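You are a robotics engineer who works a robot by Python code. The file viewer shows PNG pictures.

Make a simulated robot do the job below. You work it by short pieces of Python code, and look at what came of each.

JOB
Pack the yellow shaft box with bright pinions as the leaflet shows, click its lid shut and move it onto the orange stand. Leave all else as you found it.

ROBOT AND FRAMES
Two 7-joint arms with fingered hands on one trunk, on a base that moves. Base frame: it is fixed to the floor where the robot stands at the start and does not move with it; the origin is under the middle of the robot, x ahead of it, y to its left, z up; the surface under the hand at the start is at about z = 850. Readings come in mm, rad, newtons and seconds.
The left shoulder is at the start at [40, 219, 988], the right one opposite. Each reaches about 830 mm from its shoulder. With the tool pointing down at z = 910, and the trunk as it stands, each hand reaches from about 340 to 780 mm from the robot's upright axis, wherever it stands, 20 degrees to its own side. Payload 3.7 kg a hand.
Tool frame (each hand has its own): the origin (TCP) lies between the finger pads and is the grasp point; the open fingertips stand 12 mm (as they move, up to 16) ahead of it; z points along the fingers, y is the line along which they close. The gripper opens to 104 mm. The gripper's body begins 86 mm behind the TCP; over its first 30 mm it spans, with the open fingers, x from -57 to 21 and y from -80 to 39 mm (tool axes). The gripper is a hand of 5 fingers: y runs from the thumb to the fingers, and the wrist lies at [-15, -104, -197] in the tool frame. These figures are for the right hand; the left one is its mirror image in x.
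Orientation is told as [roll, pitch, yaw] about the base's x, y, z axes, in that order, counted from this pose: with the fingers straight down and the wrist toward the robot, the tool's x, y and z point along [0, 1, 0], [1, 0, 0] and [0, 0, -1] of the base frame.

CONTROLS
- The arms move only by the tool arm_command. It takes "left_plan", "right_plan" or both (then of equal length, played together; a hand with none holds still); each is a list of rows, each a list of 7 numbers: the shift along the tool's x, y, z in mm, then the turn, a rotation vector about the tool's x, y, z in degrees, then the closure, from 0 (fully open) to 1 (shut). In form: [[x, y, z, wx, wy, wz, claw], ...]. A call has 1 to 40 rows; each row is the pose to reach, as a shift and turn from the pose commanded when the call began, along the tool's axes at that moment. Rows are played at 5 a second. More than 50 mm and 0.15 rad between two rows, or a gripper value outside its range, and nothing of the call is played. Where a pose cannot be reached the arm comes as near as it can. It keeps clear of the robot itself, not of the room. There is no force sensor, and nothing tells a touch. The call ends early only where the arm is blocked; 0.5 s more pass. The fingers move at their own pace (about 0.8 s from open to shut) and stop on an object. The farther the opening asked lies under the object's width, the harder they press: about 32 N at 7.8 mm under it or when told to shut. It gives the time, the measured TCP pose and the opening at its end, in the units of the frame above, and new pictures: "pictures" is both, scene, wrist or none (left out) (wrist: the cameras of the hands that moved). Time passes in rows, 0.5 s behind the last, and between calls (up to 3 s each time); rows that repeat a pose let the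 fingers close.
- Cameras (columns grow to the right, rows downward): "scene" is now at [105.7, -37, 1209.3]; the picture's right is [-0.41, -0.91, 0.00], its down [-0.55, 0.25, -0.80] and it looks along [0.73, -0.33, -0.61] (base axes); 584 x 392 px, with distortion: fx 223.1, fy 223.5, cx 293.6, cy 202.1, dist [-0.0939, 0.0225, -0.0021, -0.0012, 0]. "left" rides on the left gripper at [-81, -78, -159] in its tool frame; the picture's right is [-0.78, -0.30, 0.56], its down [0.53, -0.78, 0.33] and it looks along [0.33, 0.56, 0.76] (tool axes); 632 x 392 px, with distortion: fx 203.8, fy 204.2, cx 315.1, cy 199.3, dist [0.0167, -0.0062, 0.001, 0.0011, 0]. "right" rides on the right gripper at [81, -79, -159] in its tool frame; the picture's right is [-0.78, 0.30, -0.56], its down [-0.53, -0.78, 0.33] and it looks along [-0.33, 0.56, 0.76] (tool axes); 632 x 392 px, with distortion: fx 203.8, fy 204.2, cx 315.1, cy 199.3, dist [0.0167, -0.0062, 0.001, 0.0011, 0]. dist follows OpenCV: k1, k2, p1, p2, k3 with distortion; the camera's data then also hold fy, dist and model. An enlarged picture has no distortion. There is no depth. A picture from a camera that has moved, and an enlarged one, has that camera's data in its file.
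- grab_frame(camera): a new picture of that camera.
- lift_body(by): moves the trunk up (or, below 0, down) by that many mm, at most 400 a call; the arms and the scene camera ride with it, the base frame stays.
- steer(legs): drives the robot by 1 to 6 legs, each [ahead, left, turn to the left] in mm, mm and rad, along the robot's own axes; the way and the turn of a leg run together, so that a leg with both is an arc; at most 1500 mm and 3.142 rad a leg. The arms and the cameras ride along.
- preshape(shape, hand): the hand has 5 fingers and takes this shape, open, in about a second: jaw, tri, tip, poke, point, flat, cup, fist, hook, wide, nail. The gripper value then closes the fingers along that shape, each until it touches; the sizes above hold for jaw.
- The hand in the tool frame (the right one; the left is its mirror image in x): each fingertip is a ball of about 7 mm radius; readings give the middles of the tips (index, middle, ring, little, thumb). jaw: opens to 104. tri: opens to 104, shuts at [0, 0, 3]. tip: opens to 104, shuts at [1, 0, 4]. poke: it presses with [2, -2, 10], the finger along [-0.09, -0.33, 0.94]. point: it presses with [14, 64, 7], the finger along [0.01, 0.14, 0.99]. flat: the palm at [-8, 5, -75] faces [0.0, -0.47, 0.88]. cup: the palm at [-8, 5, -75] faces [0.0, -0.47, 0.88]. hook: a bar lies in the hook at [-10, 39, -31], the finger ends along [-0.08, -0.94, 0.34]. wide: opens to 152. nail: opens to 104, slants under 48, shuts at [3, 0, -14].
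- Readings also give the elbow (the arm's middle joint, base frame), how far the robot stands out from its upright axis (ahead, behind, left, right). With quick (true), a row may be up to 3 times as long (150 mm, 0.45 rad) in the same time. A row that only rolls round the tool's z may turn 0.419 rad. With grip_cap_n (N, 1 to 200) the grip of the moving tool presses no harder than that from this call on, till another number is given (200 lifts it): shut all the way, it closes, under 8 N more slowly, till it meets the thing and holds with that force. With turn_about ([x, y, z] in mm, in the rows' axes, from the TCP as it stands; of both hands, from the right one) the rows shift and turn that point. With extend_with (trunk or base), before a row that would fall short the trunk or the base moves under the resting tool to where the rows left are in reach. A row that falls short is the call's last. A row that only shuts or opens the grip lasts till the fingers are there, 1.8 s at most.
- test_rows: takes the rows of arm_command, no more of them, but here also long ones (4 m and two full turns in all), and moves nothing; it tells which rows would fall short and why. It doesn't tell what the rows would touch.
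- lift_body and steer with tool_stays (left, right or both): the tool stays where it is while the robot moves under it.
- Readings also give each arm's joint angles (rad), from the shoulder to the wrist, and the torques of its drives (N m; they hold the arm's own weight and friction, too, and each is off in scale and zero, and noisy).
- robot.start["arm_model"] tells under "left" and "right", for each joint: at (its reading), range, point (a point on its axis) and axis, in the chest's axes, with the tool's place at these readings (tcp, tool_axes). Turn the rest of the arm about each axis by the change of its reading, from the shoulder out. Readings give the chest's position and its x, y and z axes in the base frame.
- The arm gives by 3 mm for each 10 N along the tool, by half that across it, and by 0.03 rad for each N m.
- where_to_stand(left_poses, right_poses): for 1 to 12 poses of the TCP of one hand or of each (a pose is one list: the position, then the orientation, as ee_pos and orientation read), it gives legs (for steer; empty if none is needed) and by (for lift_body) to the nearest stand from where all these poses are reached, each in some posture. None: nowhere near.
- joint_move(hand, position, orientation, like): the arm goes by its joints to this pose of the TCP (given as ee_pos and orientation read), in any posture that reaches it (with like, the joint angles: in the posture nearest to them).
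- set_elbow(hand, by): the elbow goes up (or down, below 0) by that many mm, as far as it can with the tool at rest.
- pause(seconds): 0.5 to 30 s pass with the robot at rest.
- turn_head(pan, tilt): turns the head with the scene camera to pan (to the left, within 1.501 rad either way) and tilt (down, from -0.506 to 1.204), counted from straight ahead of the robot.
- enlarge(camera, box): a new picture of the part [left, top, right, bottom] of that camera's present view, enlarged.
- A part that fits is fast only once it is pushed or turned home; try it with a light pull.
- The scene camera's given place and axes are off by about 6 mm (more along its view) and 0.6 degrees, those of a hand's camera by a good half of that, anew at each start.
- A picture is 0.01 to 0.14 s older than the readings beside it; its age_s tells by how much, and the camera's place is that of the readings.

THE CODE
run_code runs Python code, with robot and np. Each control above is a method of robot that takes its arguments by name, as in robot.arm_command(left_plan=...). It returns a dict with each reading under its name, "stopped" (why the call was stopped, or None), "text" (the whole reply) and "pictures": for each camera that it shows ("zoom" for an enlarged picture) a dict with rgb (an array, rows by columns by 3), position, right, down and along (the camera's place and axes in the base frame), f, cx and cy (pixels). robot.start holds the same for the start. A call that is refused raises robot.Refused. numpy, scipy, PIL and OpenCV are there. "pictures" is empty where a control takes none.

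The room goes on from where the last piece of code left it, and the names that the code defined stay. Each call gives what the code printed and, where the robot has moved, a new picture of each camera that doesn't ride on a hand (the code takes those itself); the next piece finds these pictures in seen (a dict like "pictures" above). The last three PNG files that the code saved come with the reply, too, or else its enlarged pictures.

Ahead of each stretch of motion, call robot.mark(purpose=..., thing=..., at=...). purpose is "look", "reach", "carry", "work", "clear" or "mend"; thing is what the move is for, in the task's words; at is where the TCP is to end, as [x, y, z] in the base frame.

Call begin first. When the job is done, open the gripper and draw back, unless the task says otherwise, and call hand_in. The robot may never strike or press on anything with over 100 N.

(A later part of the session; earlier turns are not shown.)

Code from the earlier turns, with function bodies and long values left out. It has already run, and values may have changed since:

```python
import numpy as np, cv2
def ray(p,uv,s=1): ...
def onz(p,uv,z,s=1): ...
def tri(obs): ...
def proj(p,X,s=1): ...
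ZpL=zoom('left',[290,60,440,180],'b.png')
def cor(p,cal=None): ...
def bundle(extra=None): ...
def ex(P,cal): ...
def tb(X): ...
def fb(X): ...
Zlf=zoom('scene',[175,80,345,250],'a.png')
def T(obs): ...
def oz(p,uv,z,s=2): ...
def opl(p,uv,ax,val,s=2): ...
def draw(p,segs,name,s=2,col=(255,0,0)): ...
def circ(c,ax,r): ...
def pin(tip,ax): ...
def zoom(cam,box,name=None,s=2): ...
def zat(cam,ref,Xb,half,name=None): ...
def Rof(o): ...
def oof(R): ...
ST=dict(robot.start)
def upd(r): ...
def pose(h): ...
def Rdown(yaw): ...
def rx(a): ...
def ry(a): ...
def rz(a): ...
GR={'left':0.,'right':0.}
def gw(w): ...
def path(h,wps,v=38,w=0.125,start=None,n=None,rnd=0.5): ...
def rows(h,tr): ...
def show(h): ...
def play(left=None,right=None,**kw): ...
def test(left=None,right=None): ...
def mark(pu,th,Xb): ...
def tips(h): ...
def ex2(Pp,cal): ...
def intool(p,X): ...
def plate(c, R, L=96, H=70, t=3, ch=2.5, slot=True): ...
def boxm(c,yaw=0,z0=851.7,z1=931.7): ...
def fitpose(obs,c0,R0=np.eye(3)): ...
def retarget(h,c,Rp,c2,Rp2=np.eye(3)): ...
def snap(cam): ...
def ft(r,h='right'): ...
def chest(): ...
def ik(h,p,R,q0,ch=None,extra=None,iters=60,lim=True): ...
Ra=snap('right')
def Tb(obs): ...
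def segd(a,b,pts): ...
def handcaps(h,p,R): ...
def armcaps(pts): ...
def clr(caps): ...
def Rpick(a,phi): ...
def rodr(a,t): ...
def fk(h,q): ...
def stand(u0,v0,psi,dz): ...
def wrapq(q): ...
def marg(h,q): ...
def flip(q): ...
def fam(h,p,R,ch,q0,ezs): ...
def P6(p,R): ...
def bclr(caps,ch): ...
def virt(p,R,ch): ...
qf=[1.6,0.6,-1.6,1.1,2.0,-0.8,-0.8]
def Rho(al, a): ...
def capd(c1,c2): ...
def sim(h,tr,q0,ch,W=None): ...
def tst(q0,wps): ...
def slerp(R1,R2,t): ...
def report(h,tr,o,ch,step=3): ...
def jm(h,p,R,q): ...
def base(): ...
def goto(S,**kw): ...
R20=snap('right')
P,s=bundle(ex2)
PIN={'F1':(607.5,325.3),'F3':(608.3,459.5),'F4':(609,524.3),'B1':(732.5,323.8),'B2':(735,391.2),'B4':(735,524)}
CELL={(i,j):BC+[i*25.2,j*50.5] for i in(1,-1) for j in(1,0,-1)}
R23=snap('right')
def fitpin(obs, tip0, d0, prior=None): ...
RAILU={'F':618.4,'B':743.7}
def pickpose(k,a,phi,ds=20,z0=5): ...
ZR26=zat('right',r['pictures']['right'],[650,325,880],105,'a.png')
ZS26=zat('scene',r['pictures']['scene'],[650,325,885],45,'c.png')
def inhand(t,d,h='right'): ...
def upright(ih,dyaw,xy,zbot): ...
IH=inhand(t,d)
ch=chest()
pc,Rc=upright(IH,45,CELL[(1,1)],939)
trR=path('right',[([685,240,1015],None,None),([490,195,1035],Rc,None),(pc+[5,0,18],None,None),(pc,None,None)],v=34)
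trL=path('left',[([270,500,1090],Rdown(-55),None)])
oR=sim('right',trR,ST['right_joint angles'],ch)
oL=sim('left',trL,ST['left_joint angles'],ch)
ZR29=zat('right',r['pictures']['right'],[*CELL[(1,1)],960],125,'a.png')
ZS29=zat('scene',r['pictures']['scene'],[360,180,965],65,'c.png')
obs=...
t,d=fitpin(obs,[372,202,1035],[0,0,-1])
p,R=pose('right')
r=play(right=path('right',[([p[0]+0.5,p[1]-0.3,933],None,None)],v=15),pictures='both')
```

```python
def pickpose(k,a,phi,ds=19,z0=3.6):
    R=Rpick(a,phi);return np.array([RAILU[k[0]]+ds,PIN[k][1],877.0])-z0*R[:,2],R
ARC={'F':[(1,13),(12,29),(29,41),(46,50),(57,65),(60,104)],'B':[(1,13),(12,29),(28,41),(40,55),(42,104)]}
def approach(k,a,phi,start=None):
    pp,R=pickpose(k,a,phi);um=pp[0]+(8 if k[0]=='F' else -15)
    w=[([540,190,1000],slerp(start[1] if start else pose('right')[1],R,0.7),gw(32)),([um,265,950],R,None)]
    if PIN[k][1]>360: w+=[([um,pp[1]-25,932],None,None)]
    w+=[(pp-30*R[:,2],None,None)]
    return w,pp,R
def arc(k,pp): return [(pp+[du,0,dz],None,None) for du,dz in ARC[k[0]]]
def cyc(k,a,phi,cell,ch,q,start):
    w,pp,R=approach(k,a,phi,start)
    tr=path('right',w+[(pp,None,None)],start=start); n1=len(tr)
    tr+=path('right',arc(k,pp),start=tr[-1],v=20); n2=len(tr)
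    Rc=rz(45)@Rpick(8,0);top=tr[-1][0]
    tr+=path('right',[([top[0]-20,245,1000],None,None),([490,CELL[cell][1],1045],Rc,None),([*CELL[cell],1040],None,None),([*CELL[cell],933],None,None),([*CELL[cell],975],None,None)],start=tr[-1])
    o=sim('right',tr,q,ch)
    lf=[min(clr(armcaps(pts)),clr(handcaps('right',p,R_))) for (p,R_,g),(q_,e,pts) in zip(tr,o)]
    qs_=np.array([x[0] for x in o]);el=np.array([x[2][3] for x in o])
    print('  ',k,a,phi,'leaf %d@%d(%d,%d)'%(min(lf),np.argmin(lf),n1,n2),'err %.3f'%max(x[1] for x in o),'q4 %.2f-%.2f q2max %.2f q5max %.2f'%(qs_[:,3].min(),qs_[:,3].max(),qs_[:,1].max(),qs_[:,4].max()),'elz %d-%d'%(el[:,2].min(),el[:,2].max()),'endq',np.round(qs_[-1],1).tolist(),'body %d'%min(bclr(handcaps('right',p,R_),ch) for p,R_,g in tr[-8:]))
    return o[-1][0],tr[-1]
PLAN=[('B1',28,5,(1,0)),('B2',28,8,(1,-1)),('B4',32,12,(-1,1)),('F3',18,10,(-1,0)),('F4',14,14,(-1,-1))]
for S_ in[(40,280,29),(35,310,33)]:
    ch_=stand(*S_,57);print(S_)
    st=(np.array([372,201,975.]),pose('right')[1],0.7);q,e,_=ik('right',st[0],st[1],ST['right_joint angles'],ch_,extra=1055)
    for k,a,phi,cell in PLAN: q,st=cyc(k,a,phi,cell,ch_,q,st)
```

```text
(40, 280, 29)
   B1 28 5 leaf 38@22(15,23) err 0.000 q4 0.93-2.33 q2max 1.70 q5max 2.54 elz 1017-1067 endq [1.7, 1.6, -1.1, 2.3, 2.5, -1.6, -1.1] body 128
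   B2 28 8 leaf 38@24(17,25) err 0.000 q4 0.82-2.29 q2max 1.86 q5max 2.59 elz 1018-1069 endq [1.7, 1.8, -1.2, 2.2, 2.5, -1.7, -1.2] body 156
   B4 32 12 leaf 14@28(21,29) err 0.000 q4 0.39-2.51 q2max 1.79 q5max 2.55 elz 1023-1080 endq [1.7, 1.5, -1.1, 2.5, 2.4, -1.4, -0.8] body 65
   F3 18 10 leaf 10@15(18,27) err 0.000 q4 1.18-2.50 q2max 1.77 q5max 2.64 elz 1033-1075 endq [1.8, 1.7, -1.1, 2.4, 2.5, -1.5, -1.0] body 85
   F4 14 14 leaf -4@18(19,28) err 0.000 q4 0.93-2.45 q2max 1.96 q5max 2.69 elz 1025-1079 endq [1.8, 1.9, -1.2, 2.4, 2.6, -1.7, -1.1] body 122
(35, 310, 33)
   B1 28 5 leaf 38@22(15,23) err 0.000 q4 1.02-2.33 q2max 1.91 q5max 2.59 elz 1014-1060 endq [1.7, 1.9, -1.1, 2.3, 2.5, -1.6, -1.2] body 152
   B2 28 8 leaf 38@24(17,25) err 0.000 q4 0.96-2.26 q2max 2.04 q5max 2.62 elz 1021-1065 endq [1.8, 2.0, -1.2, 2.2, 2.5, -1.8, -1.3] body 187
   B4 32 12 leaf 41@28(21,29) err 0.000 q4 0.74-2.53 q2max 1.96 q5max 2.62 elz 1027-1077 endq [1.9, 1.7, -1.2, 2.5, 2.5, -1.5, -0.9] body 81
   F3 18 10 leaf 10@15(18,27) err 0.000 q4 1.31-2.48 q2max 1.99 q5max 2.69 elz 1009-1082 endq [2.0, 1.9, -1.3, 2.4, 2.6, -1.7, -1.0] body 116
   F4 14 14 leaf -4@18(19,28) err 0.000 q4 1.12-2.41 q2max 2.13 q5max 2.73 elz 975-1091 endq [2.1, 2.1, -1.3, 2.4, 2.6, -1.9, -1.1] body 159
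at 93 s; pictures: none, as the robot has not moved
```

```python
g=tb(P['gus']);print(g)
print(opl(R20,(570,0),1,g[1]),opl(R23,(522,0),1,g[1]),opl(R20,(263,38),1,g[1]),opl(Ra,(912,290),1,g[1]))
S31=snap('scene')
Zt=zoom('scene',[170,105,260,165],'a.png')
p,R=pose('right')
Zc=zat('scene',S31,p+R@[60,-85,-175],65,'b.png')
sg=[[p+R@np.array([81,-79,-159.])],[p+R@np.array([-15,-104,-197.])]]
cq=cor(S31)
for c_,r_ in[((86,-87,-170),24),((-15,-104,-197),52)]:
    X=p+R@np.array(c_,float);sg.append(circ(X,X-tb(cq['position']),r_))
cp,cR=chest();pts=cp+fk('right',ST['right_joint angles'])[2]@cR.T
draw(Zc,sg,'b.png',col=(255,0,0))
sg=[circ(X,X-tb(cq['position']),r_) for X,r_ in[(pts[3],68),(pts[5],52),((pts[3]+pts[5])/2,45),(pts[1]*.35+pts[3]*.65,52)]]
draw(S31,sg,'c.png',col=(255,0,0))
```

```text
[535.7 397.2 851.8]
[ 487.6  397.2 1021.8] [504.5 397.2 963.8] [366.8 397.2 859.7] [494.1 397.2 985.7]
at 93 s; pictures: a.png, b.png, c.png
```

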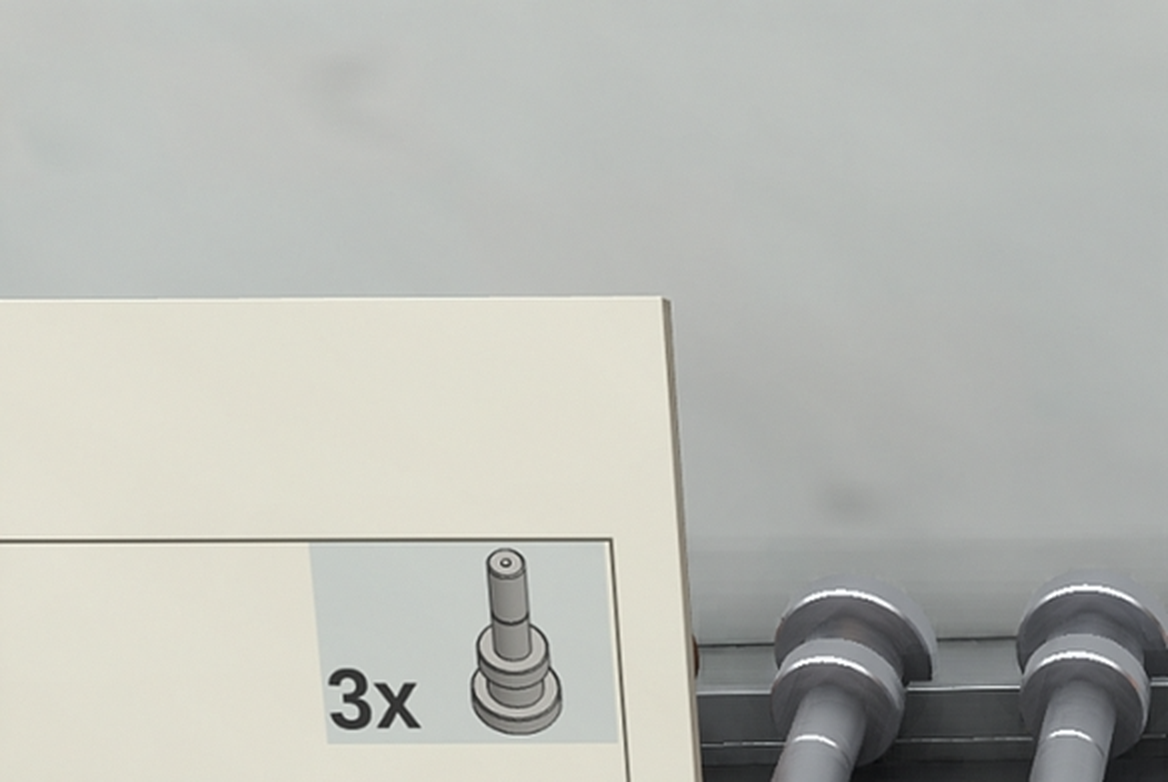

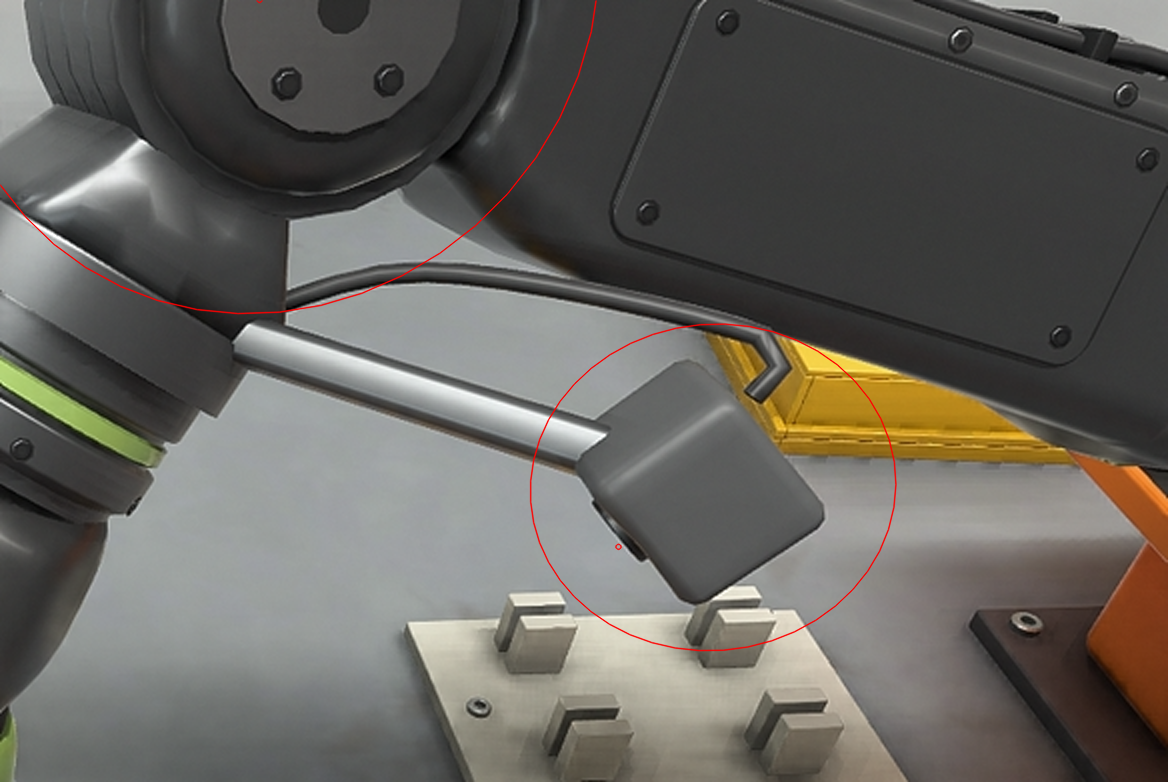

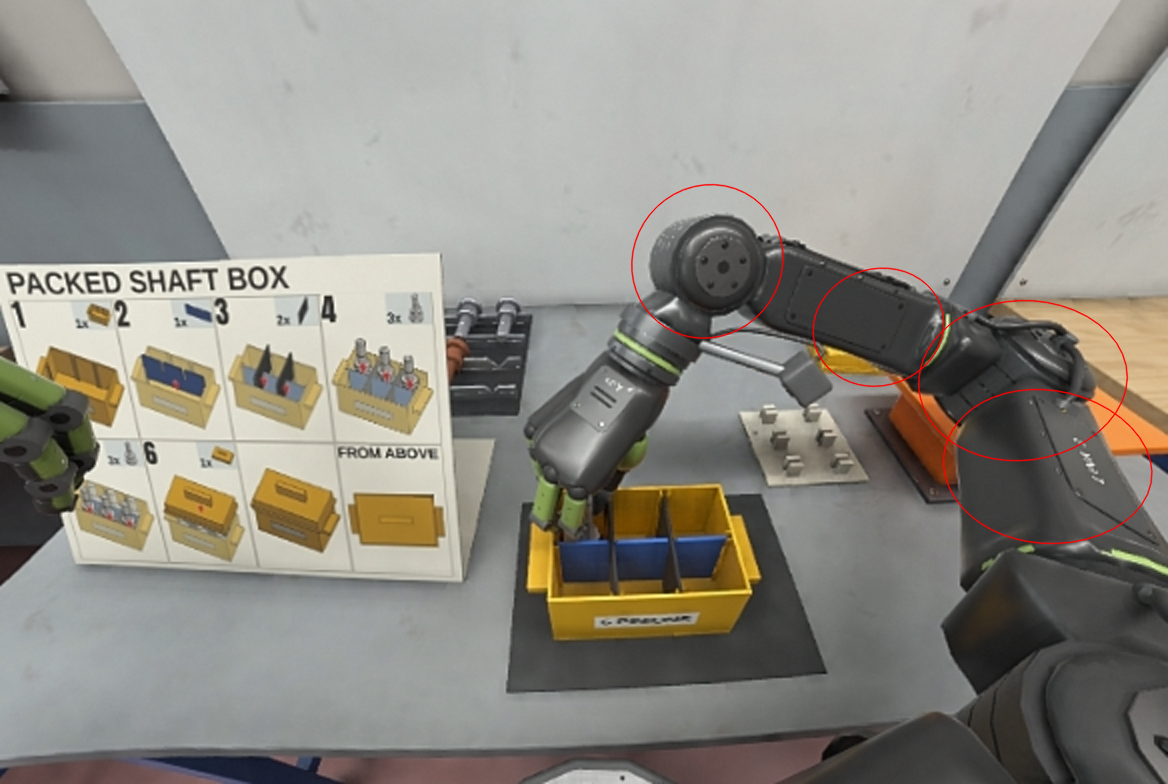

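```python
print(T([(Zt,(668,298)),(Zlf,(866,143)),(ZpL,(672,339)),(Ra,(1195,254))]))
LF=[]
for s_ in np.linspace(0,1,30):
    for v_ in np.linspace(315,750,40): LF.append([354+s_*148+(v_-316)*0.04+3,v_,850+s_*266])
for v_ in(397,656):
    for s_ in np.linspace(0,1,25):
        for w_ in(0,15,30): LF.append([536-s_*60+(v_-397)*0.03-w_,v_,852+s_*210])
LF=np.array(LF)
def handcaps(h,p,R):
    m=1 if h=='right' else -1
    C=[((-15,-104,-197),(-15,-45,-120),40),((-15,-45,-120),(-15,0,-85),42),((86,-87,-170),(86,-87,-170),21),((-15,-70,-155),(86,-90,-178),12),((5,-45,-70),(0,-20,0),16),((8,45,-70),(8,20,0),12),((-45,30,-70),(-40,20,-40),14)]
    return [(p+R@(np.array(a)*[m,1,1]),p+R@(np.array(b)*[m,1,1]),r) for a,b,r in C]
def armcaps(pts): return [(pts[1],pts[3],50),(pts[3],pts[3],66),(pts[3],pts[5],40),(pts[5],pts[5],46)]
def camfore(p,R,pts): return segd(pts[3],pts[5],(p+R@np.array([86,-87,-170.]))[None])
print('cam-forearm now',camfore(p,R,pts))
TOPS=np.array([[*CELL[k],952] for k in CELL]+[[u_,v_,932] for u_ in(295,400) for v_ in(74,152,230)]+[[u_,v_,938] for u_ in(442,480,520,580) for v_ in(-172,-220,-280)])
def cyc(k,a,phi,cell,ch,q,start,dy=45,ret=False):
    w,pp,R=approach(k,a,phi,start)
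    tr=path('right',w+[(pp,None,None)],start=start); n1=len(tr)
    tr+=path('right',arc(k,pp),start=tr[-1],v=20); n2=len(tr)
    Rc=rz(dy)@Rpick(8,0);top=tr[-1][0]
    tr+=path('right',[([top[0]-20,245,1000],None,None),([490,CELL[cell][1],1045],Rc,None),([*CELL[cell],1040],None,None),([*CELL[cell],933],None,None),([*CELL[cell],975],None,None)],start=tr[-1])
    o=sim('right',tr,q,ch)
    lf=[min(clr(armcaps(pts)),clr(handcaps('right',p,R_))) for (p,R_,g),(q_,e,pts) in zip(tr,o)]
    qs_=np.array([x[0] for x in o]);el=np.array([x[2][3] for x in o])
    print('  ',k,a,phi,'leaf %d@%d(%d,%d)'%(min(lf),np.argmin(lf),n1,n2),'err %.3f'%max(x[1] for x in o),'q4 %.2f-%.2f q2 %.2f q5 %.2f q6 %.2f'%(qs_[:,3].min(),qs_[:,3].max(),qs_[:,1].max(),qs_[:,4].max(),qs_[:,5].min()),'elz %d-%d'%(el[:,2].min(),el[:,2].max()),'tops %d'%min(segd(a_,b_,TOPS)-r_ for x in o for a_,b_,r_ in armcaps(x[2])[:3]),'camfore %d'%min(camfore(t_[0],t_[1],x[2]) for t_,x in zip(tr,o)),'body %d'%min(bclr(handcaps('right',p,R_),ch) for p,R_,g in tr[-8:]))
    return o[-1][0],tr[-1]
ARC['F']=[(1,13),(12,29),(29,41),(44,52),(52,68),(54,104)]
for S_,dz,pl in[((40,200,19),57,[('F3',16,10,(1,0))]),((35,305,33),80,[('B4',32,12,(1,0)),('B2',28,8,(1,-1)),('F4',12,14,(-1,1))]),((40,245,24),80,[('B2',32,12,(1,-1)),('F4',12,16,(-1,1)),('F3',16,10,(-1,0)),('B1',28,8,(-1,-1))])]:
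    ch_=stand(*S_,dz);print(S_,dz)
    st=(np.array([372,201,975.]),pose('right')[1],0.7);q,e,_=ik('right',st[0],st[1],ST['right_joint angles'],ch_,extra=1000+dz)
    for k,a,phi,cell in pl: q,st=cyc(k,a,phi,cell,ch_,q,st)
```

```text
(array([ 500.5,  313.5, 1113.7]), [1.0, 1.1, 1.0, 1.8])
cam-forearm now 77.9462336000189
(40, 200, 19) 57
   F3 16 10 leaf 16@13(16,24) err 0.000 q4 0.41-2.20 q2 1.10 q5 2.35 q6 -1.73 elz 1026-1091 tops 44 camfore 44 body 133
(35, 305, 33) 80
   B4 32 12 leaf 42@28(21,29) err 0.000 q4 0.76-2.36 q2 1.93 q5 2.56 q6 -1.85 elz 1024-1081 tops 39 camfore 25 body 149
   B2 28 8 leaf 38@24(17,25) err 0.000 q4 0.99-2.29 q2 2.06 q5 2.58 q6 -1.95 elz 1035-1079 tops 48 camfore 15 body 183
   F4 12 14 leaf 3@16(18,26) err 0.000 q4 1.12-2.56 q2 1.99 q5 2.58 q6 -1.74 elz 1053-1092 tops 58 camfore 21 body 79
(40, 245, 24) 80
   B2 32 12 leaf 42@25(18,26) err 0.000 q4 0.74-2.30 q2 1.62 q5 2.50 q6 -1.80 elz 1028-1090 tops 59 camfore 26 body 133
   F4 12 16 leaf 1@17(18,26) err 0.000 q4 0.62-2.46 q2 1.56 q5 2.41 q6 -1.64 elz 1040-1107 tops 47 camfore 47 body 77
   F3 16 10 leaf 16@15(18,26) err 0.000 q4 0.96-2.49 q2 1.50 q5 2.50 q6 -1.70 elz 1046-1094 tops 61 camfore 38 body 69
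   B1 28 8 leaf 38@23(16,24) err 0.000 q4 0.76-2.48 q2 1.72 q5 2.58 q6 -1.80 elz 1031-1090 tops 74 camfore 26 body 90
at 93 s; pictures: none, as the robot has not moved
```

```python
for S_,dz in[((40,245,24),57),((25,250,24),57),((20,265,26),57)]:
    ch_=stand(*S_,dz);print(S_,dz,'shoulder',ch_[0]+ch_[1]@[38,-219,0])
    for dy in(35,50,65):
        s=''
        for cell in[(1,-1),(-1,1),(-1,-1)]:
            for z in(933,1032):
                p=np.array([*CELL[cell],z]);R=rz(dy)@Rpick(8,0);q,e,pts=ik('right',p,R,ST['right_joint angles'],ch_,extra=1050+(z-933)*0.25)
                s+=' |%s q4 %.2f q5 %.1f q6 %.2f cf%d'%(cell if z==933 else '',q[3],q[4],q[5],camfore(p,R,pts)-61)
        print(dy,s)
    s=''
    for k,a,phi in[('F4',8,12),('F4',8,20),('F4',14,20),('F4',14,12),('B4',40,12),('B4',45,12),('B2',30,10)]:
        pp,R=pickpose(k,a,phi);s+='\n    %s %d %d'%(k,a,phi)
        for du,dz_ in[(0,0),(28,41),(42,100)]:
            p=pp+[du,0,dz_];q,e,pts=ik('right',p,R,qf,ch_,extra=1040+dz_*0.4)
            s+=' | q4 %.2f e%.3f arm %d hand %d'%(q[3],e,clr(armcaps(pts)),clr(handcaps('right',p,R)))
    print(s)
```

```text
(40, 245, 24) 57 shoulder [ 163.8   60.4 1044. ]
35  |(1, -1) q4 2.34 q5 2.3 q6 -1.40 cf-1 | q4 2.17 q5 2.5 q6 -1.60 cf2 |(-1, 1) q4 2.51 q5 2.1 q6 -1.20 cf33 | q4 2.32 q5 2.3 q6 -1.44 cf35 |(-1, -1) q4 2.50 q5 2.4 q6 -1.36 cf4 | q4 2.31 q5 2.6 q6 -1.55 cf10
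50  |(1, -1) q4 2.27 q5 2.4 q6 -1.52 cf-22 | q4 2.11 q5 2.6 q6 -1.70 cf-16 |(-1, 1) q4 2.42 q5 2.2 q6 -1.28 cf18 | q4 2.24 q5 2.4 q6 -1.50 cf21 |(-1, -1) q4 2.44 q5 2.4 q6 -1.47 cf-13 | q4 2.26 q5 2.7 q6 -1.64 cf-6
65  |(1, -1) q4 2.21 q5 2.4 q6 -1.64 cf-40 | q4 2.05 q5 2.6 q6 -1.82 cf-34 |(-1, 1) q4 2.34 q5 2.3 q6 -1.39 cf0 | q4 2.17 q5 2.5 q6 -1.59 cf3 |(-1, -1) q4 2.39 q5 2.5 q6 -1.58 cf-31 | q4 2.22 q5 2.7 q6 -1.74 cf-23

    F4 8 12 | q4 0.95 e0.000 arm 52 hand 17 | q4 0.71 e0.000 arm 42 hand 49 | q4 0.41 e0.000 arm 14 hand 40
    F4 8 20 | q4 1.05 e0.000 arm 70 hand 12 | q4 0.85 e0.000 arm 64 hand 50 | q4 0.66 e0.000 arm 48 hand 43
    F4 14 20 | q4 1.17 e0.000 arm 61 hand -6 | q4 1.00 e0.000 arm 58 hand 31 | q4 0.85 e0.000 arm 47 hand 33
    F4 14 12 | q4 1.08 e0.000 arm 45 hand 0 | q4 0.88 e0.000 arm 40 hand 36 | q4 0.69 e0.000 arm 25 hand 26
    B4 40 12 | q4 0.74 e0.000 arm 56 hand 53 | q4 0.41 e0.000 arm 32 hand 64 | q4 0.13 e0.025 arm 0 hand 50
    B4 45 12 | q4 0.84 e0.000 arm 56 hand 45 | q4 0.59 e0.000 arm 42 hand 67 | q4 0.27 e0.000 arm 8 hand 53
    B2 30 10 | q4 1.05 e0.000 arm 143 hand 82 | q4 0.82 e0.000 arm 122 hand 54 | q4 0.60 e0.000 arm 108 hand 40
(25, 250, 24) 57 shoulder [ 148.8   65.4 1044. ]
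35  |(1, -1) q4 2.28 q5 2.3 q6 -1.42 cf-5 | q4 2.12 q5 2.5 q6 -1.62 cf-1 |(-1, 1) q4 2.46 q5 2.1 q6 -1.22 cf30 | q4 2.28 q5 2.3 q6 -1.45 cf32 |(-1, -1) q4 2.45 q5 2.4 q6 -1.38 cf0 | q4 2.27 q5 2.6 q6 -1.57 cf6
50  |(1, -1) q4 2.21 q5 2.4 q6 -1.55 cf-26 | q4 2.05 q5 2.5 q6 -1.73 cf-21 |(-1, 1) q4 2.37 q5 2.3 q6 -1.31 cf13 | q4 2.20 q5 2.4 q6 -1.52 cf16 |(-1, -1) q4 2.39 q5 2.4 q6 -1.49 cf-18 | q4 2.21 q5 2.6 q6 -1.67 cf-11
65  |(1, -1) q4 2.16 q5 2.4 q6 -1.67 cf-44 | q4 2.00 q5 2.6 q6 -1.85 cf-38 |(-1, 1) q4 2.30 q5 2.3 q6 -1.43 cf-6 | q4 2.13 q5 2.5 q6 -1.62 cf-2 |(-1, -1) q4 2.34 q5 2.5 q6 -1.61 cf-36 | q4 2.17 q5 2.7 q6 -1.77 cf-28

    F4 8 12 | q4 0.87 e0.000 arm 44 hand 17 | q4 0.58 e0.000 arm 30 hand 49 | q4 0.26 e0.011 arm -11 hand 40
    F4 8 20 | q4 0.97 e0.000 arm 63 hand 12 | q4 0.75 e0.000 arm 55 hand 50 | q4 0.51 e0.000 arm 34 hand 43
    F4 14 20 | q4 1.10 e0.000 arm 56 hand -6 | q4 0.92 e0.000 arm 52 hand 31 | q4 0.75 e0.000 arm 38 hand 33
    F4 14 12 | q4 1.01 e0.000 arm 39 hand 0 | q4 0.79 e0.000 arm 32 hand 36 | q4 0.56 e0.000 arm 12 hand 26
    B4 40 12 | q4 0.63 e0.000 arm 43 hand 53 | q4 0.17 e0.012 arm 1 hand 64 | q4 0.12 e0.051 arm -3 hand 50
    B4 45 12 | q4 0.74 e0.000 arm 46 hand 45 | q4 0.42 e0.000 arm 23 hand 67 | q4 0.17 e0.023 arm -8 hand 53
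    B2 30 10 | q4 0.96 e0.000 arm 138 hand 82 | q4 0.69 e0.000 arm 122 hand 54 | q4 0.37 e0.000 arm 104 hand 40
(20, 265, 26) 57 shoulder [ 150.2   84.8 1044. ]
35  |(1, -1) q4 2.27 q5 2.3 q6 -1.46 cf-11 | q4 2.11 q5 2.5 q6 -1.65 cf-7 |(-1, 1) q4 2.47 q5 2.2 q6 -1.24 cf26 | q4 2.29 q5 2.4 q6 -1.46 cf29 |(-1, -1) q4 2.44 q5 2.4 q6 -1.43 cf-6 | q4 2.26 q5 2.6 q6 -1.61 cf0
50  |(1, -1) q4 2.20 q5 2.4 q6 -1.58 cf-32 | q4 2.05 q5 2.6 q6 -1.77 cf-27 |(-1, 1) q4 2.39 q5 2.3 q6 -1.34 cf9 | q4 2.22 q5 2.5 q6 -1.54 cf12 |(-1, -1) q4 2.38 q5 2.4 q6 -1.54 cf-25 | q4 2.21 q5 2.7 q6 -1.71 cf-17
65  |(1, -1) q4 2.15 q5 2.4 q6 -1.71 cf-47 | q4 2.00 q5 2.6 q6 -1.89 cf-42 |(-1, 1) q4 2.32 q5 2.4 q6 -1.45 cf-10 | q4 2.15 q5 2.5 q6 -1.64 cf-5 |(-1, -1) q4 2.33 q5 2.5 q6 -1.65 cf-42 | q4 2.17 q5 2.7 q6 -1.81 cf-34

    F4 8 12 | q4 0.97 e0.000 arm 47 hand 17 | q4 0.73 e0.000 arm 37 hand 49 | q4 0.43 e0.000 arm 8 hand 40
    F4 8 20 | q4 1.06 e0.000 arm 65 hand 12 | q4 0.85 e0.000 arm 59 hand 50 | q4 0.66 e0.000 arm 41 hand 43
    F4 14 20 | q4 1.18 e0.000 arm 57 hand -6 | q4 1.01 e0.000 arm 54 hand 31 | q4 0.86 e0.000 arm 41 hand 33
    F4 14 12 | q4 1.10 e0.000 arm 41 hand 0 | q4 0.90 e0.000 arm 35 hand 36 | q4 0.71 e0.000 arm 20 hand 26
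    B4 40 12 | q4 0.76 e0.000 arm 50 hand 53 | q4 0.43 e0.000 arm 26 hand 64 | q4 0.13 e0.023 arm -8 hand 50
    B4 45 12 | q4 0.86 e0.000 arm 51 hand 45 | q4 0.61 e0.000 arm 36 hand 67 | q4 0.32 e0.000 arm 4 hand 53
    B2 30 10 | q4 1.02 e0.000 arm 138 hand 82 | q4 0.77 e0.000 arm 122 hand 54 | q4 0.52 e0.000 arm 108 hand 40
at 93 s; pictures: none, as the robot has not moved
```

```python
for S_,dz in[((39,196,19),57),((25,180,16),57),((38,300,31),57)]:
    ch_=stand(*S_,dz);print(S_,dz,'shoulder',ch_[0]+ch_[1]@[38,-219,0])
    for dy in(15,28):
        s=''
        for cell in[(1,0),(1,-1),(-1,1),(-1,0),(-1,-1)]:
            p=np.array([*CELL[cell],933]);R=rz(dy)@Rpick(8,0);q,e,pts=ik('right',p,R,ST['right_joint angles'],ch_,extra=1050)
            s+=' |%s q4 %.2f cf%d b%d'%(cell,q[3],camfore(p,R,pts)-61,bclr(handcaps('right',p,R),ch_))
        print(dy,s)
for S_,dz in[((38,300,31),57),((32,330,36),57)]:
    ch_=stand(*S_,dz);s=str(S_)
    for k,a,phi in[('F4',8,0),('F4',14,0),('F4',14,5),('F4',10,5),('F4',5,12),('F4',10,28),('F3',14,12),('F3',18,18),('B4',30,10),('B2',25,5)]:
        pp,R=pickpose(k,a,phi);s+='\n    %s %d %d'%(k,a,phi)
        for du,dz_ in[(0,0),(15,35),(28,41),(48,100)]:
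            p=pp+[du,0,dz_];q,e,pts=ik('right',p,R,qf,ch_,extra=1040+dz_*0.4)
            s+=' | q4 %.2f arm %d hand %d'%(q[3],clr(armcaps(pts)),clr(handcaps('right',p,R)))
    print(s)
```

```text
(39, 196, 19) 57 shoulder [ 146.2    1.3 1044. ]
15  |(1, 0) q4 2.40 cf41 b107 |(1, -1) q4 2.41 cf34 b143 |(-1, 1) q4 2.50 cf44 b37 |(-1, 0) q4 2.56 cf44 b74 |(-1, -1) q4 2.58 cf39 b93
28  |(1, 0) q4 2.32 cf31 b139 |(1, -1) q4 2.33 cf21 b134 |(-1, 1) q4 2.43 cf42 b68 |(-1, 0) q4 2.48 cf38 b96 |(-1, -1) q4 2.51 cf28 b84
(25, 180, 16) 57 shoulder [ 121.9  -20.  1044. ]
15  |(1, 0) q4 2.30 cf41 b110 |(1, -1) q4 2.33 cf35 b138 |(-1, 1) q4 2.40 cf44 b47 |(-1, 0) q4 2.47 cf44 b67 |(-1, -1) q4 2.50 cf40 b106
28  |(1, 0) q4 2.21 cf30 b141 |(1, -1) q4 2.24 cf22 b156 |(-1, 1) q4 2.32 cf41 b76 |(-1, 0) q4 2.38 cf37 b98 |(-1, -1) q4 2.42 cf30 b107
(38, 300, 31) 57 shoulder [ 183.4  131.9 1044. ]
15  |(1, 0) q4 2.48 cf17 b145 |(1, -1) q4 2.40 cf-1 b172 |(-1, 1) q4 2.68 cf36 b81 |(-1, 0) q4 2.63 cf18 b102 |(-1, -1) q4 2.54 cf-3 b137
28  |(1, 0) q4 2.42 cf1 b141 |(1, -1) q4 2.35 cf-17 b171 |(-1, 1) q4 2.62 cf25 b75 |(-1, 0) q4 2.57 cf4 b100 |(-1, -1) q4 2.49 cf-18 b138
(38, 300, 31)
    F4 8 0 | q4 1.19 arm 42 hand 33 | q4 1.08 arm 34 hand 29 | q4 1.00 arm 35 hand 37 | q4 0.74 arm 15 hand 48
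    F4 14 0 | q4 1.30 arm 35 hand 25 | q4 1.20 arm 28 hand 21 | q4 1.13 arm 31 hand 29 | q4 0.92 arm 20 hand 29
    F4 14 5 | q4 1.36 arm 42 hand 14 | q4 1.27 arm 36 hand 25 | q4 1.19 arm 39 hand 34 | q4 1.00 arm 34 hand 29
    F4 10 5 | q4 1.29 arm 48 hand 22 | q4 1.19 arm 41 hand 31 | q4 1.11 arm 44 hand 39 | q4 0.90 arm 34 hand 40
    F4 5 12 | q4 1.27 arm 67 hand 26 | q4 1.17 arm 61 hand 45 | q4 1.09 arm 63 hand 54 | q4 0.89 arm 52 hand 55
    F4 10 28 | q4 1.46 arm 87 hand 9 | q4 1.39 arm 83 hand 29 | q4 1.33 arm 87 hand 42 | q4 1.19 arm 79 hand 54
    F3 14 12 | q4 1.58 arm 71 hand 35 | q4 1.50 arm 67 hand 35 | q4 1.43 arm 75 hand 43 | q4 1.28 arm 82 hand 34
    F3 18 18 | q4 1.67 arm 70 hand 41 | q4 1.60 arm 66 hand 37 | q4 1.54 arm 75 hand 45 | q4 1.40 arm 81 hand 34
    B4 30 10 | q4 1.00 arm 75 hand 76 | q4 0.88 arm 66 hand 67 | q4 0.76 arm 61 hand 54 | q4 0.41 arm 19 hand 34
    B2 25 5 | q4 1.20 arm 134 hand 77 | q4 1.09 arm 119 hand 62 | q4 0.99 arm 106 hand 49 | q4 0.74 arm 86 hand 29
(32, 330, 36)
    F4 8 0 | q4 1.37 arm 46 hand 33 | q4 1.27 arm 39 hand 29 | q4 1.20 arm 42 hand 37 | q4 0.99 arm 31 hand 48
    F4 14 0 | q4 1.47 arm 38 hand 25 | q4 1.38 arm 32 hand 21 | q4 1.31 arm 35 hand 29 | q4 1.13 arm 30 hand 29
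    F4 14 5 | q4 1.51 arm 44 hand 14 | q4 1.43 arm 39 hand 25 | q4 1.36 arm 43 hand 34 | q4 1.19 arm 40 hand 29
    F4 10 5 | q4 1.45 arm 50 hand 22 | q4 1.36 arm 44 hand 31 | q4 1.29 arm 48 hand 39 | q4 1.11 arm 43 hand 40
    F4 5 12 | q4 1.42 arm 68 hand 26 | q4 1.34 arm 63 hand 45 | q4 1.26 arm 66 hand 54 | q4 1.09 arm 59 hand 55
    F4 10 28 | q4 1.58 arm 87 hand 9 | q4 1.52 arm 82 hand 29 | q4 1.46 arm 87 hand 42 | q4 1.33 arm 80 hand 54
    F3 14 12 | q4 1.69 arm 70 hand 35 | q4 1.61 arm 67 hand 35 | q4 1.55 arm 74 hand 43 | q4 1.40 arm 81 hand 34
    F3 18 18 | q4 1.77 arm 70 hand 41 | q4 1.71 arm 66 hand 37 | q4 1.65 arm 75 hand 45 | q4 1.52 arm 80 hand 34
    B4 30 10 | q4 1.18 arm 80 hand 76 | q4 1.08 arm 72 hand 67 | q4 0.99 arm 71 hand 54 | q4 0.77 arm 49 hand 34
    B2 25 5 | q4 1.31 arm 134 hand 77 | q4 1.20 arm 119 hand 62 | q4 1.12 arm 106 hand 49 | q4 0.90 arm 86 hand 29
at 93 s; pictures: none, as the robot has not moved
```

```python
def approach(k,a,phi,start):
    pp,R=pickpose(k,a,phi)
    if k[0]=='F':
        Rm=Rpick(min(a,6),phi);um=662
        w=[([540,185,1000],slerp(start[1],Rm,0.75),gw(32)),([um,262,945],Rm,None),([um,pp[1]-30,924],None,None),(pp+[2,-3,24],R,None)]
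    else:
        w=[([560,185,1000],slerp(start[1],R,0.7),gw(32)),([pp[0]-40,270,955],R,None)]
        if pp[1]>360: w+=[([pp[0]-25,pp[1]-25,935],None,None)]
        w+=[(pp-28*R[:,2],None,None)]
    tr=path('right',w,start=start,v=36)
    tr=tr[:-1]+path('right',[(tr[-1][0],R,None),(pp,R,gw(29))],start=tr[-2],v=15)
    return tr,pp,R
def check(tr,q=None,ch=None,h='right'):
    ch=ch or chest();o=sim(h,tr,ST[h+'_joint angles'] if q is None else q,ch)
    la=[clr(armcaps(x[2])) for x in o];lh=[clr(handcaps(h,t_[0],t_[1])) for t_ in tr]
    qs_=np.array([x[0] for x in o]);el=np.array([x[2][3] for x in o])
    print('n',len(tr),'arm %d@%d hand %d@%d'%(min(la),np.argmin(la),min(lh),np.argmin(lh)),'err %.3f'%max(x[1] for x in o),'marg %.2f'%min(marg(h,q_) for q_ in qs_),'q4min %.2f'%qs_[:,3].min(),'elz %d-%d'%(el[:,2].min(),el[:,2].max()),'tops %d'%min(segd(a_,b_,TOPS)-r_ for x in o for a_,b_,r_ in armcaps(x[2])[:3]),'cf %d'%(min(camfore(t_[0],t_[1],x[2]) for t_,x in zip(tr,o))-61),'body %d'%min(bclr(handcaps(h,t_[0],t_[1]),ch) for t_ in tr))
    return o[-1][0]
def release():
    p,R=pose('right');tr=[(p,R,gw(19))]
    tr+=path('right',[(p+[0,0,42],None,gw(24))],start=tr[-1],v=18)[:-1]
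    return tr
def arcpath(k,pp,a,phi,a2,phi2):
    A=ARC[k[0]];n=len(A)
    return path('right',[(pp+[du,0,dz],Rpick(a+(a2-a)*min(1,max(0,(i-0.5)/(n-3))),phi+(phi2-phi)*min(1,(i+1)/(n-2))),None) for i,(du,dz) in enumerate(A)],start=(pp,Rpick(a,phi),1.0),v=10)
tr0=release();tr,pp,Rp_=approach('F3',14,12,tr0[-1])
q=check(tr0+tr);q=check(arcpath('F3',pp,14,12,22,10),q)
print(test(right=tr0+tr))
```

```text
n 24 arm 62@21 hand 32@20 err 0.000 marg 0.36 q4min 0.80 elz 1025-1052 tops 33 cf 17 body 152
n 15 arm 51@12 hand 26@14 err 0.000 marg 0.46 q4min 0.66 elz 1028-1086 tops 46 cf 34 body 357
every row is in reach
right fingertips at the last pose, as now bent (base frame): [[749.0, 245.0, 879.0], [765.0, 240.0, 884.0], [754.0, 211.0, 948.0], [763.0, 205.0, 956.0], [748.0, 220.0, 876.0]]
at 93 s; pictures: scene
```

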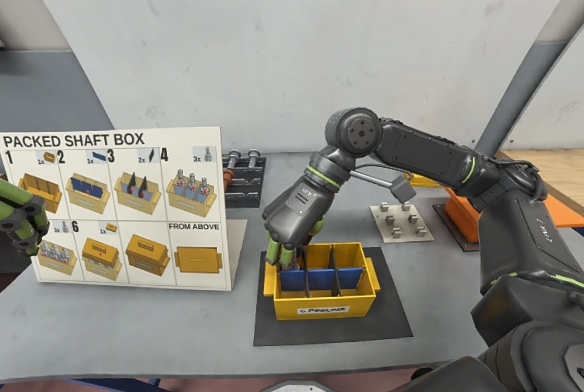

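```python
def let_go(th='bright pinion'):
    tr0=release();mark('clear',th,tr0[-1][0]);return play(right=tr0)
let_go()
p,R=pose('right');tr,pp,Rp_=approach('F3',14,12,(p,R,GR['right']))
mark('reach','bright pinion',pp)
r=play(right=tr,pictures='both');print(ft(r))
ZR31=zat('right',r['pictures']['right'],pp+[5,0,0],105,'a.png')
ZS31=zat('scene',r['pictures']['scene'],[350,160,920],70,'c.png')
```

```text
right pos [372.5 202.3 970.2] x [-0.712, -0.689, -0.133] z [0.064, 0.126, -0.99] w 23.7 elbow [ 419.4 -158.3 1052.5] q [1.56, 0.92, -1.12, 2.11, 2.19, -1.36, -0.79]
   err [0.8 2.1 1.8] [ 0.  -0.  -0.1]
right pos [637.6 457.1 880. ] x [-0.971, 0.047, -0.235] z [0.24, 0.202, -0.949] w 30.4 elbow [ 459.2   58.2 1027.5] q [1.49, 0.22, -1.39, 1.02, 1.63, -0.81, -0.58]
   err [ 1.1 -1.6 -0.4] [-0.   0.1  0.2]
(30.4, [[7.6, 21.7, 4.3], [-9.5, 21.3, 4.9], [0.2, -22.9, 2.6]])
at 100 s; pictures: scene, a.png, c.png
```

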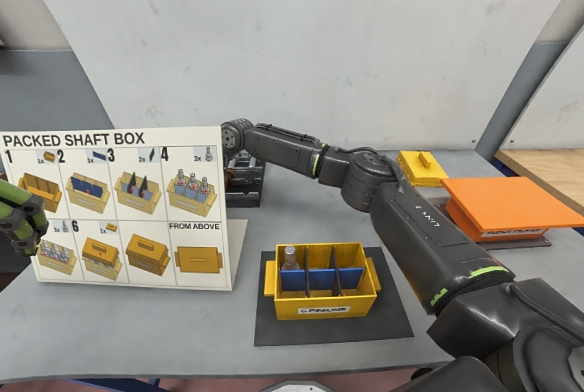

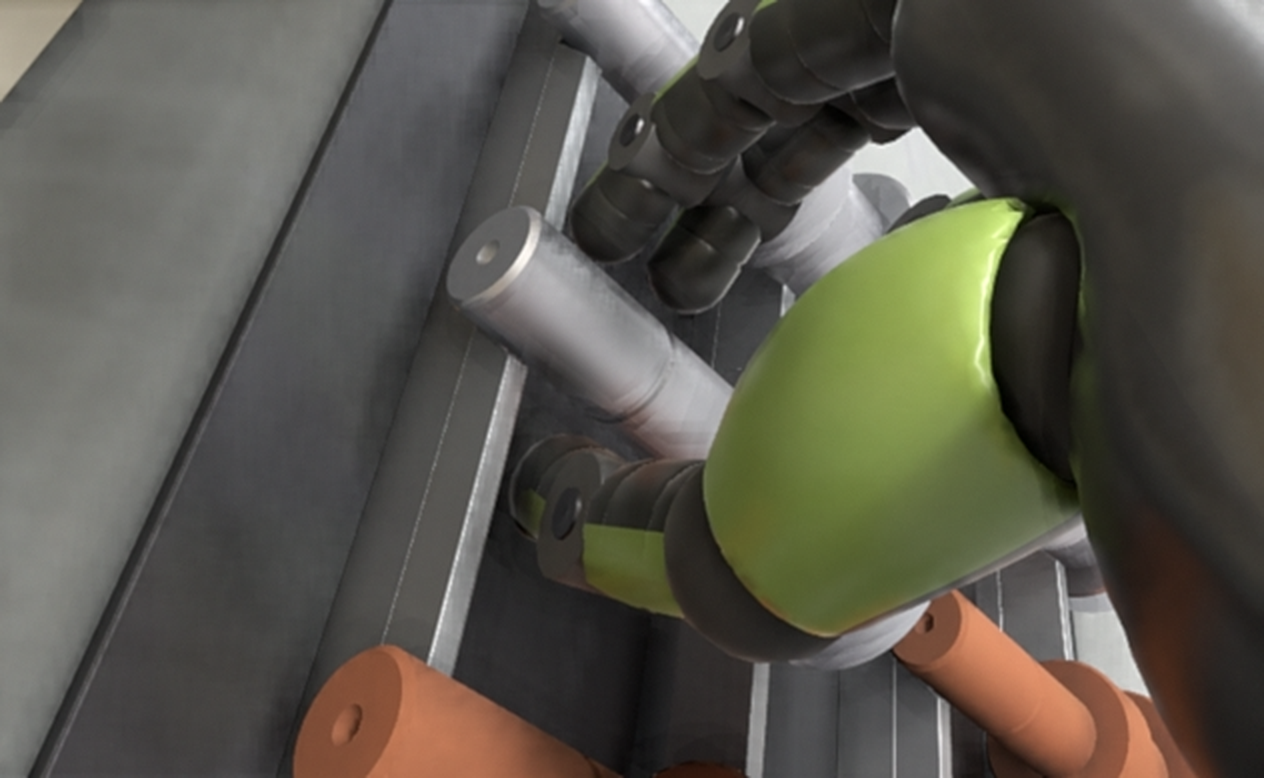

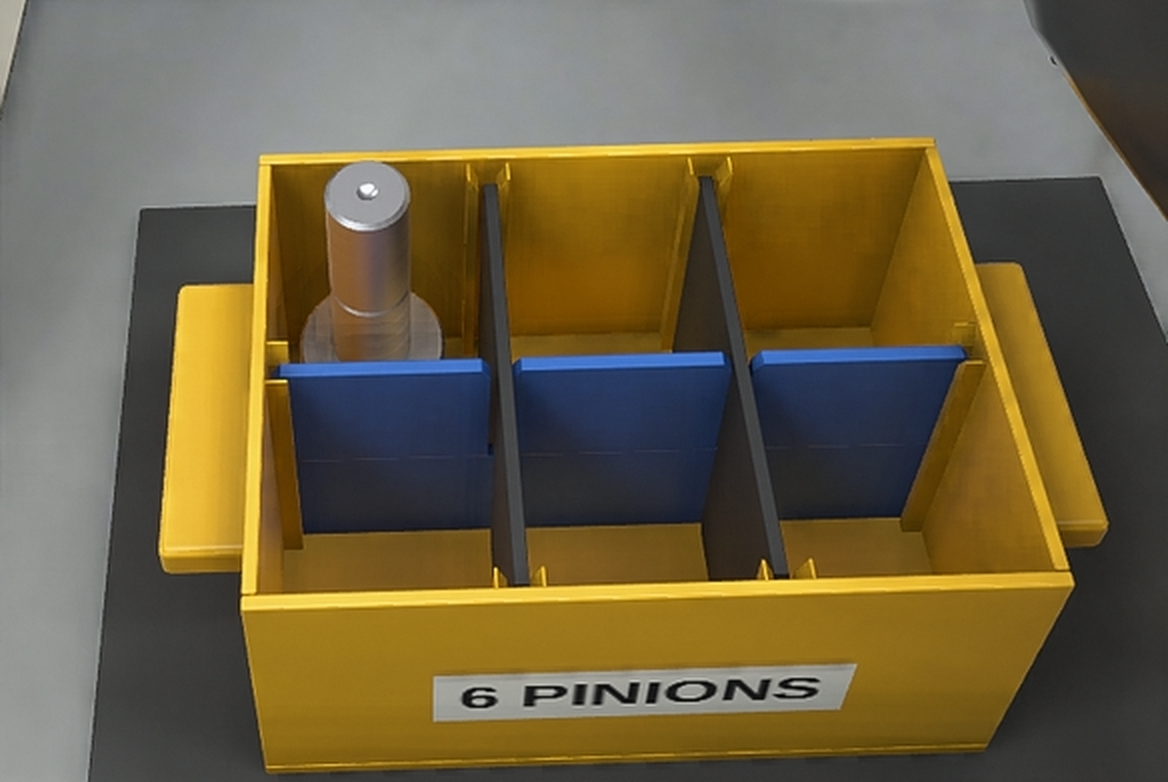

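```python
t0_,e=T([(ZR26,(489,229)),(ZS26,(574,526))]);R0_=Rpick(20,3)
def axis_in_tool(tip,p,R):
    a=R.T@(tip-p);d=R.T@np.array([1.,0,0]);s=-a[0]/d[0];return round(s,1),a+s*d
print('good',t0_,e,axis_in_tool(t0_,np.array([636.8,324.4,880.0]),R0_))
for z in(876.5,877.5):
    t=oz(ZR31,(488,252),z);print(t,axis_in_tool(t,*pose('right')))
print('rust F2',oz(ZR31,(347,725),877.5),'B3',oz(ZR31,(926,624),877.5),'rail top',opl(ZR31,(515,375),0,617))
```

```text
good [614.2 326.1 876. ] [0.1, 0.1] (np.float64(24.1), array([0. , 1.5, 4.4]))
[610.3 458.6 876.5] (np.float64(28.2), array([0. , 0.7, 3.8]))
[609.5 457.6 877.5] (np.float64(28.7), array([ 0. , -0. ,  2.6]))
rust F2 [609.2 390.6 877.5] B3 [738.  456.9 877.5] rail top [617.  439.6 881.2]
at 100 s; pictures: none, as the robot has not moved
```

```python
def pinch_and_tip(k,a,phi,a2,phi2,dp,cell):
    global ARCT
    p,R=pose('right');pp=p+np.array(dp,float)
    r=play(right=[(pp,R,gw(24)),(pp,R,1.0)],grip_cap_n=10);print(ft(r))
    if not 10<r['right_grip_width']<17: print('odd width');return snap('right')
    mark('carry','bright pinion',[*CELL[cell],933])
    pp=pose('right')[0];A=ARC[k[0]];n=len(A)
    W=[(pp+[du,0,dz],Rpick(a+(a2-a)*min(1,max(0,(i-0.5)/(n-3))),phi+(phi2-phi)*min(1,(i+1)/(n-2))),None) for i,(du,dz) in enumerate(A)]
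    ARCT=W[2:]
    r=play(right=path('right',W[:2],v=8),pictures='wrist');print(ft(r));return r['pictures']['right']
Rx_=pinch_and_tip('F3',14,12,22,10,[-0.5,0.8,1.0],(1,-1))
ZR32=zat('right',Rx_,pose('right')[0]+[15,0,-10],110,'a.png')
```

```text
right pos [637.6 459.  880.6] x [-0.971, 0.048, -0.233] z [0.238, 0.202, -0.95] w 11.3 elbow [ 459.    55.8 1021.6] q [1.49, 0.22, -1.39, 1.02, 1.63, -0.81, -0.58]
   err [ 0.5  1.1 -0.4] [-0.   0.1 -0. ]
(11.3, [[8.7, 9.0, 4.6], [-9.3, 10.9, 2.8], [0.1, -15.9, 2.7]])
right pos [651.7 458.9 908.2] x [-0.964, 0.05, -0.262] z [0.267, 0.184, -0.946] w 10.3 elbow [ 456.8   68.  1042.6] q [1.56, 0.19, -1.4, 0.96, 1.66, -0.84, -0.61]
   err [ 2.1 -0.1 -1.4] [ 0.  -0.1  0. ]
(10.3, [[8.2, 6.5, 3.5], [-9.2, 10.4, 4.4], [1.2, -15.2, 1.2]])
at 103 s; pictures: scene, a.png
```

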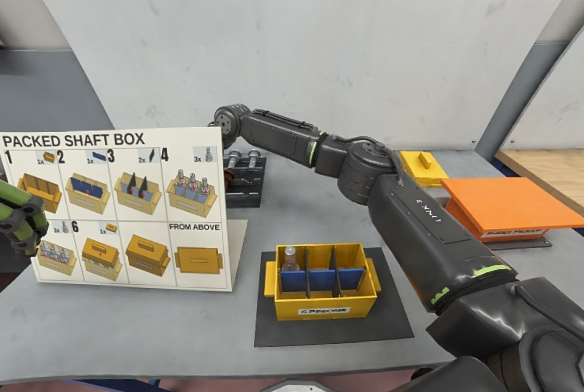

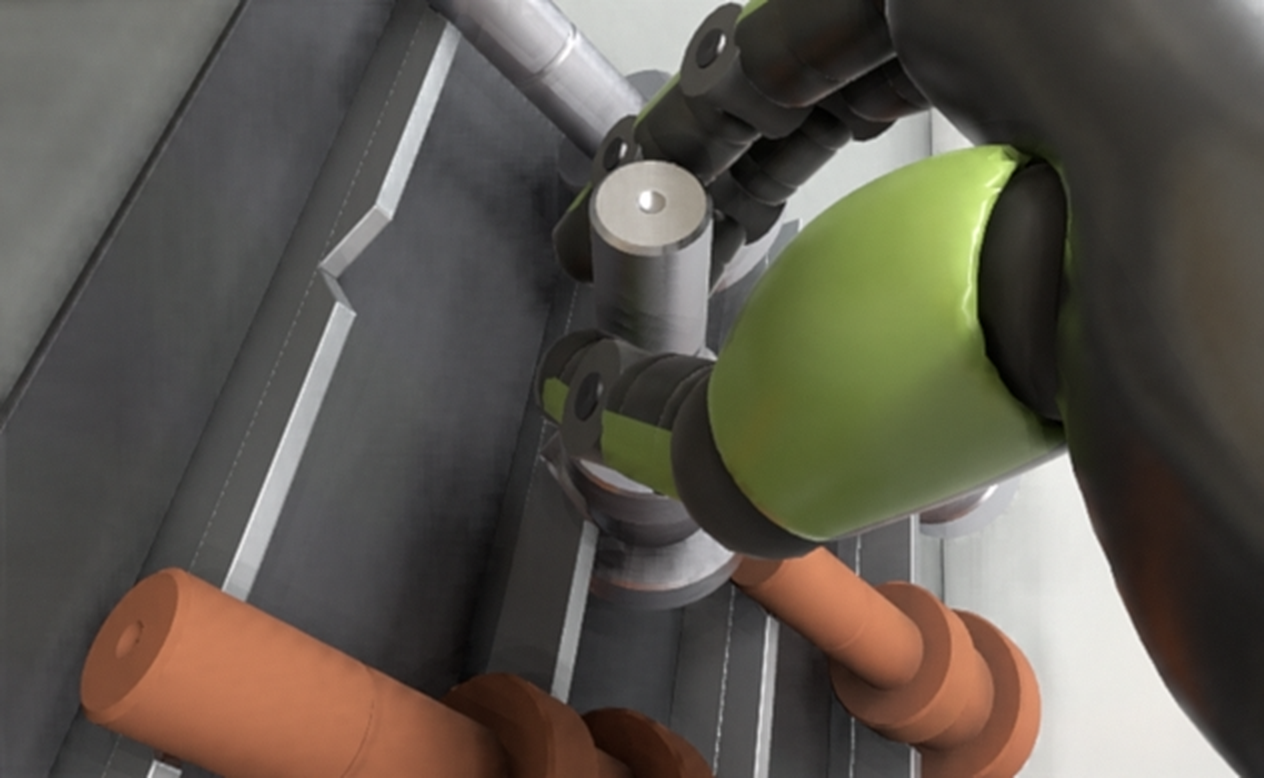

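```python
def contact(t,d):
    for n,x in zip(['index','middle','thumb'],tips('right')[[0,1,4]]):
        v=x-t;s=v@d;w=v-s*d;side=np.cross(pose('right')[1][:,1],d)
        print(n,'s %.1f dist %.1f side %.1f'%(s,np.linalg.norm(w),w@side),end=' | ')
    print()
obs=[(ZR32,(0,0),[(651,201)]),(ZR32,(0.8,8.5),[(589,210),(605,243),(650,257),(695,243),(712,208),(650,160)]),(ZR32,(97,20),[(600,592),(650,609),(700,597),(728,580)]),(ZR32,(87,20),[(600,577),(650,593),(705,578)]),(ZR32,(69,16.5),[(600,505),(650,525),(685,520)]),(ZR32,(59.5,16.5),[(585,475),(640,496)])]
t,d=fitpin(obs,[625,457,925],[0.85,0,-0.5]);contact(t,d)
draw(ZR32,pin(t,d),'a.png',col=(0,255,0))
```

```text
tip [627.6 453.8 930.4] dir [0.81, 0.006, -0.587] bottom [706.2 454.5 873.5] rms 2.6
index s 29.4 dist 16.8 side 13.1 | middle s 40.6 dist 15.5 side 0.2 | thumb s 34.3 dist 12.6 side 6.3 |
at 103 s; pictures: a.png
```

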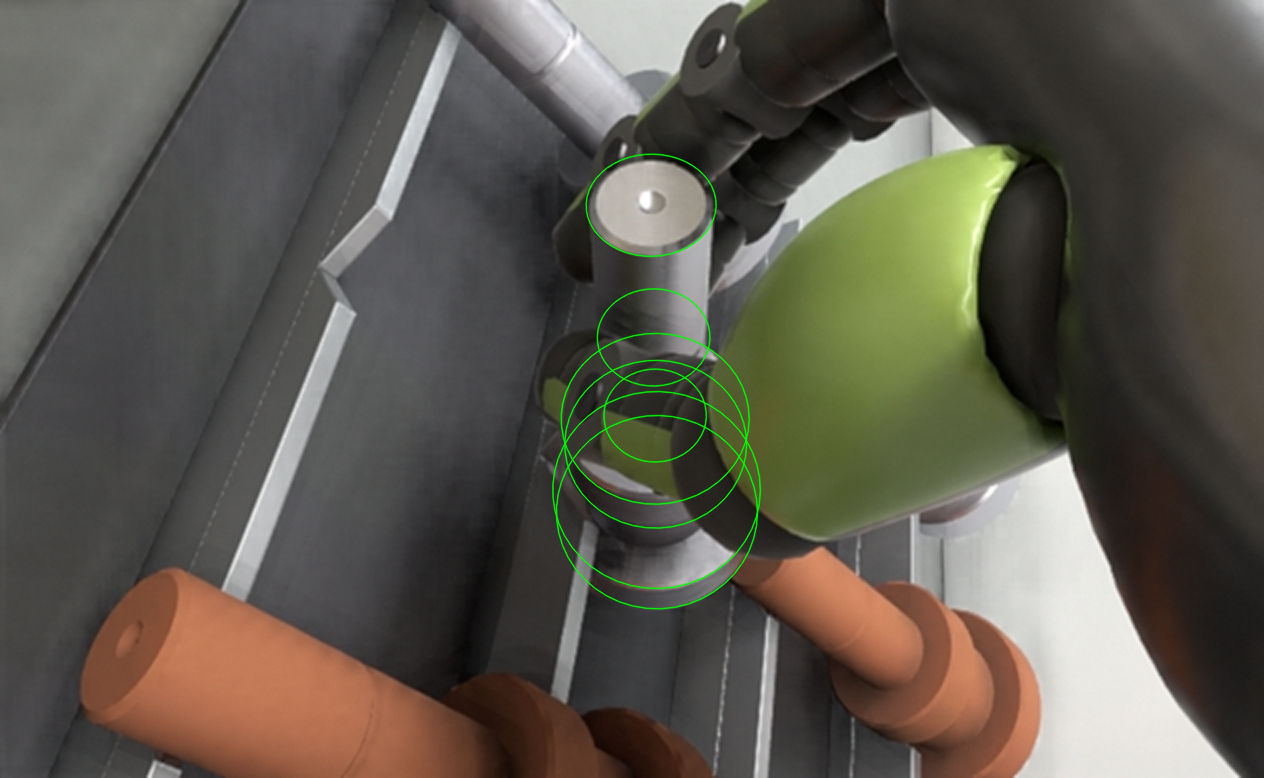

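```python
r=play(right=path('right',[([662,458.5,917],Rpick(19,10),None),([672,458,924],Rpick(22,9),None)],v=7),pictures='wrist');print(ft(r))
ZR33=zat('right',r['pictures']['right'],pose('right')[0]+[15,0,-15],110,'a.png')
```

```text
right pos [669.3 457.  924.7] x [-0.927, 0.06, -0.371] z [0.376, 0.143, -0.916] w 8.0 elbow [ 457.4   73.2 1060.1] q [1.6, 0.17, -1.43, 0.94, 1.58, -0.83, -0.6]
   err [-2.7 -1.   0.7] [-0.1 -0.1 -0.1]
(8.0, [[7.7, 3.4, 3.1], [-9.0, 11.9, 4.8], [0.4, -12.6, 1.4]])
at 105 s; pictures: scene, a.png
```

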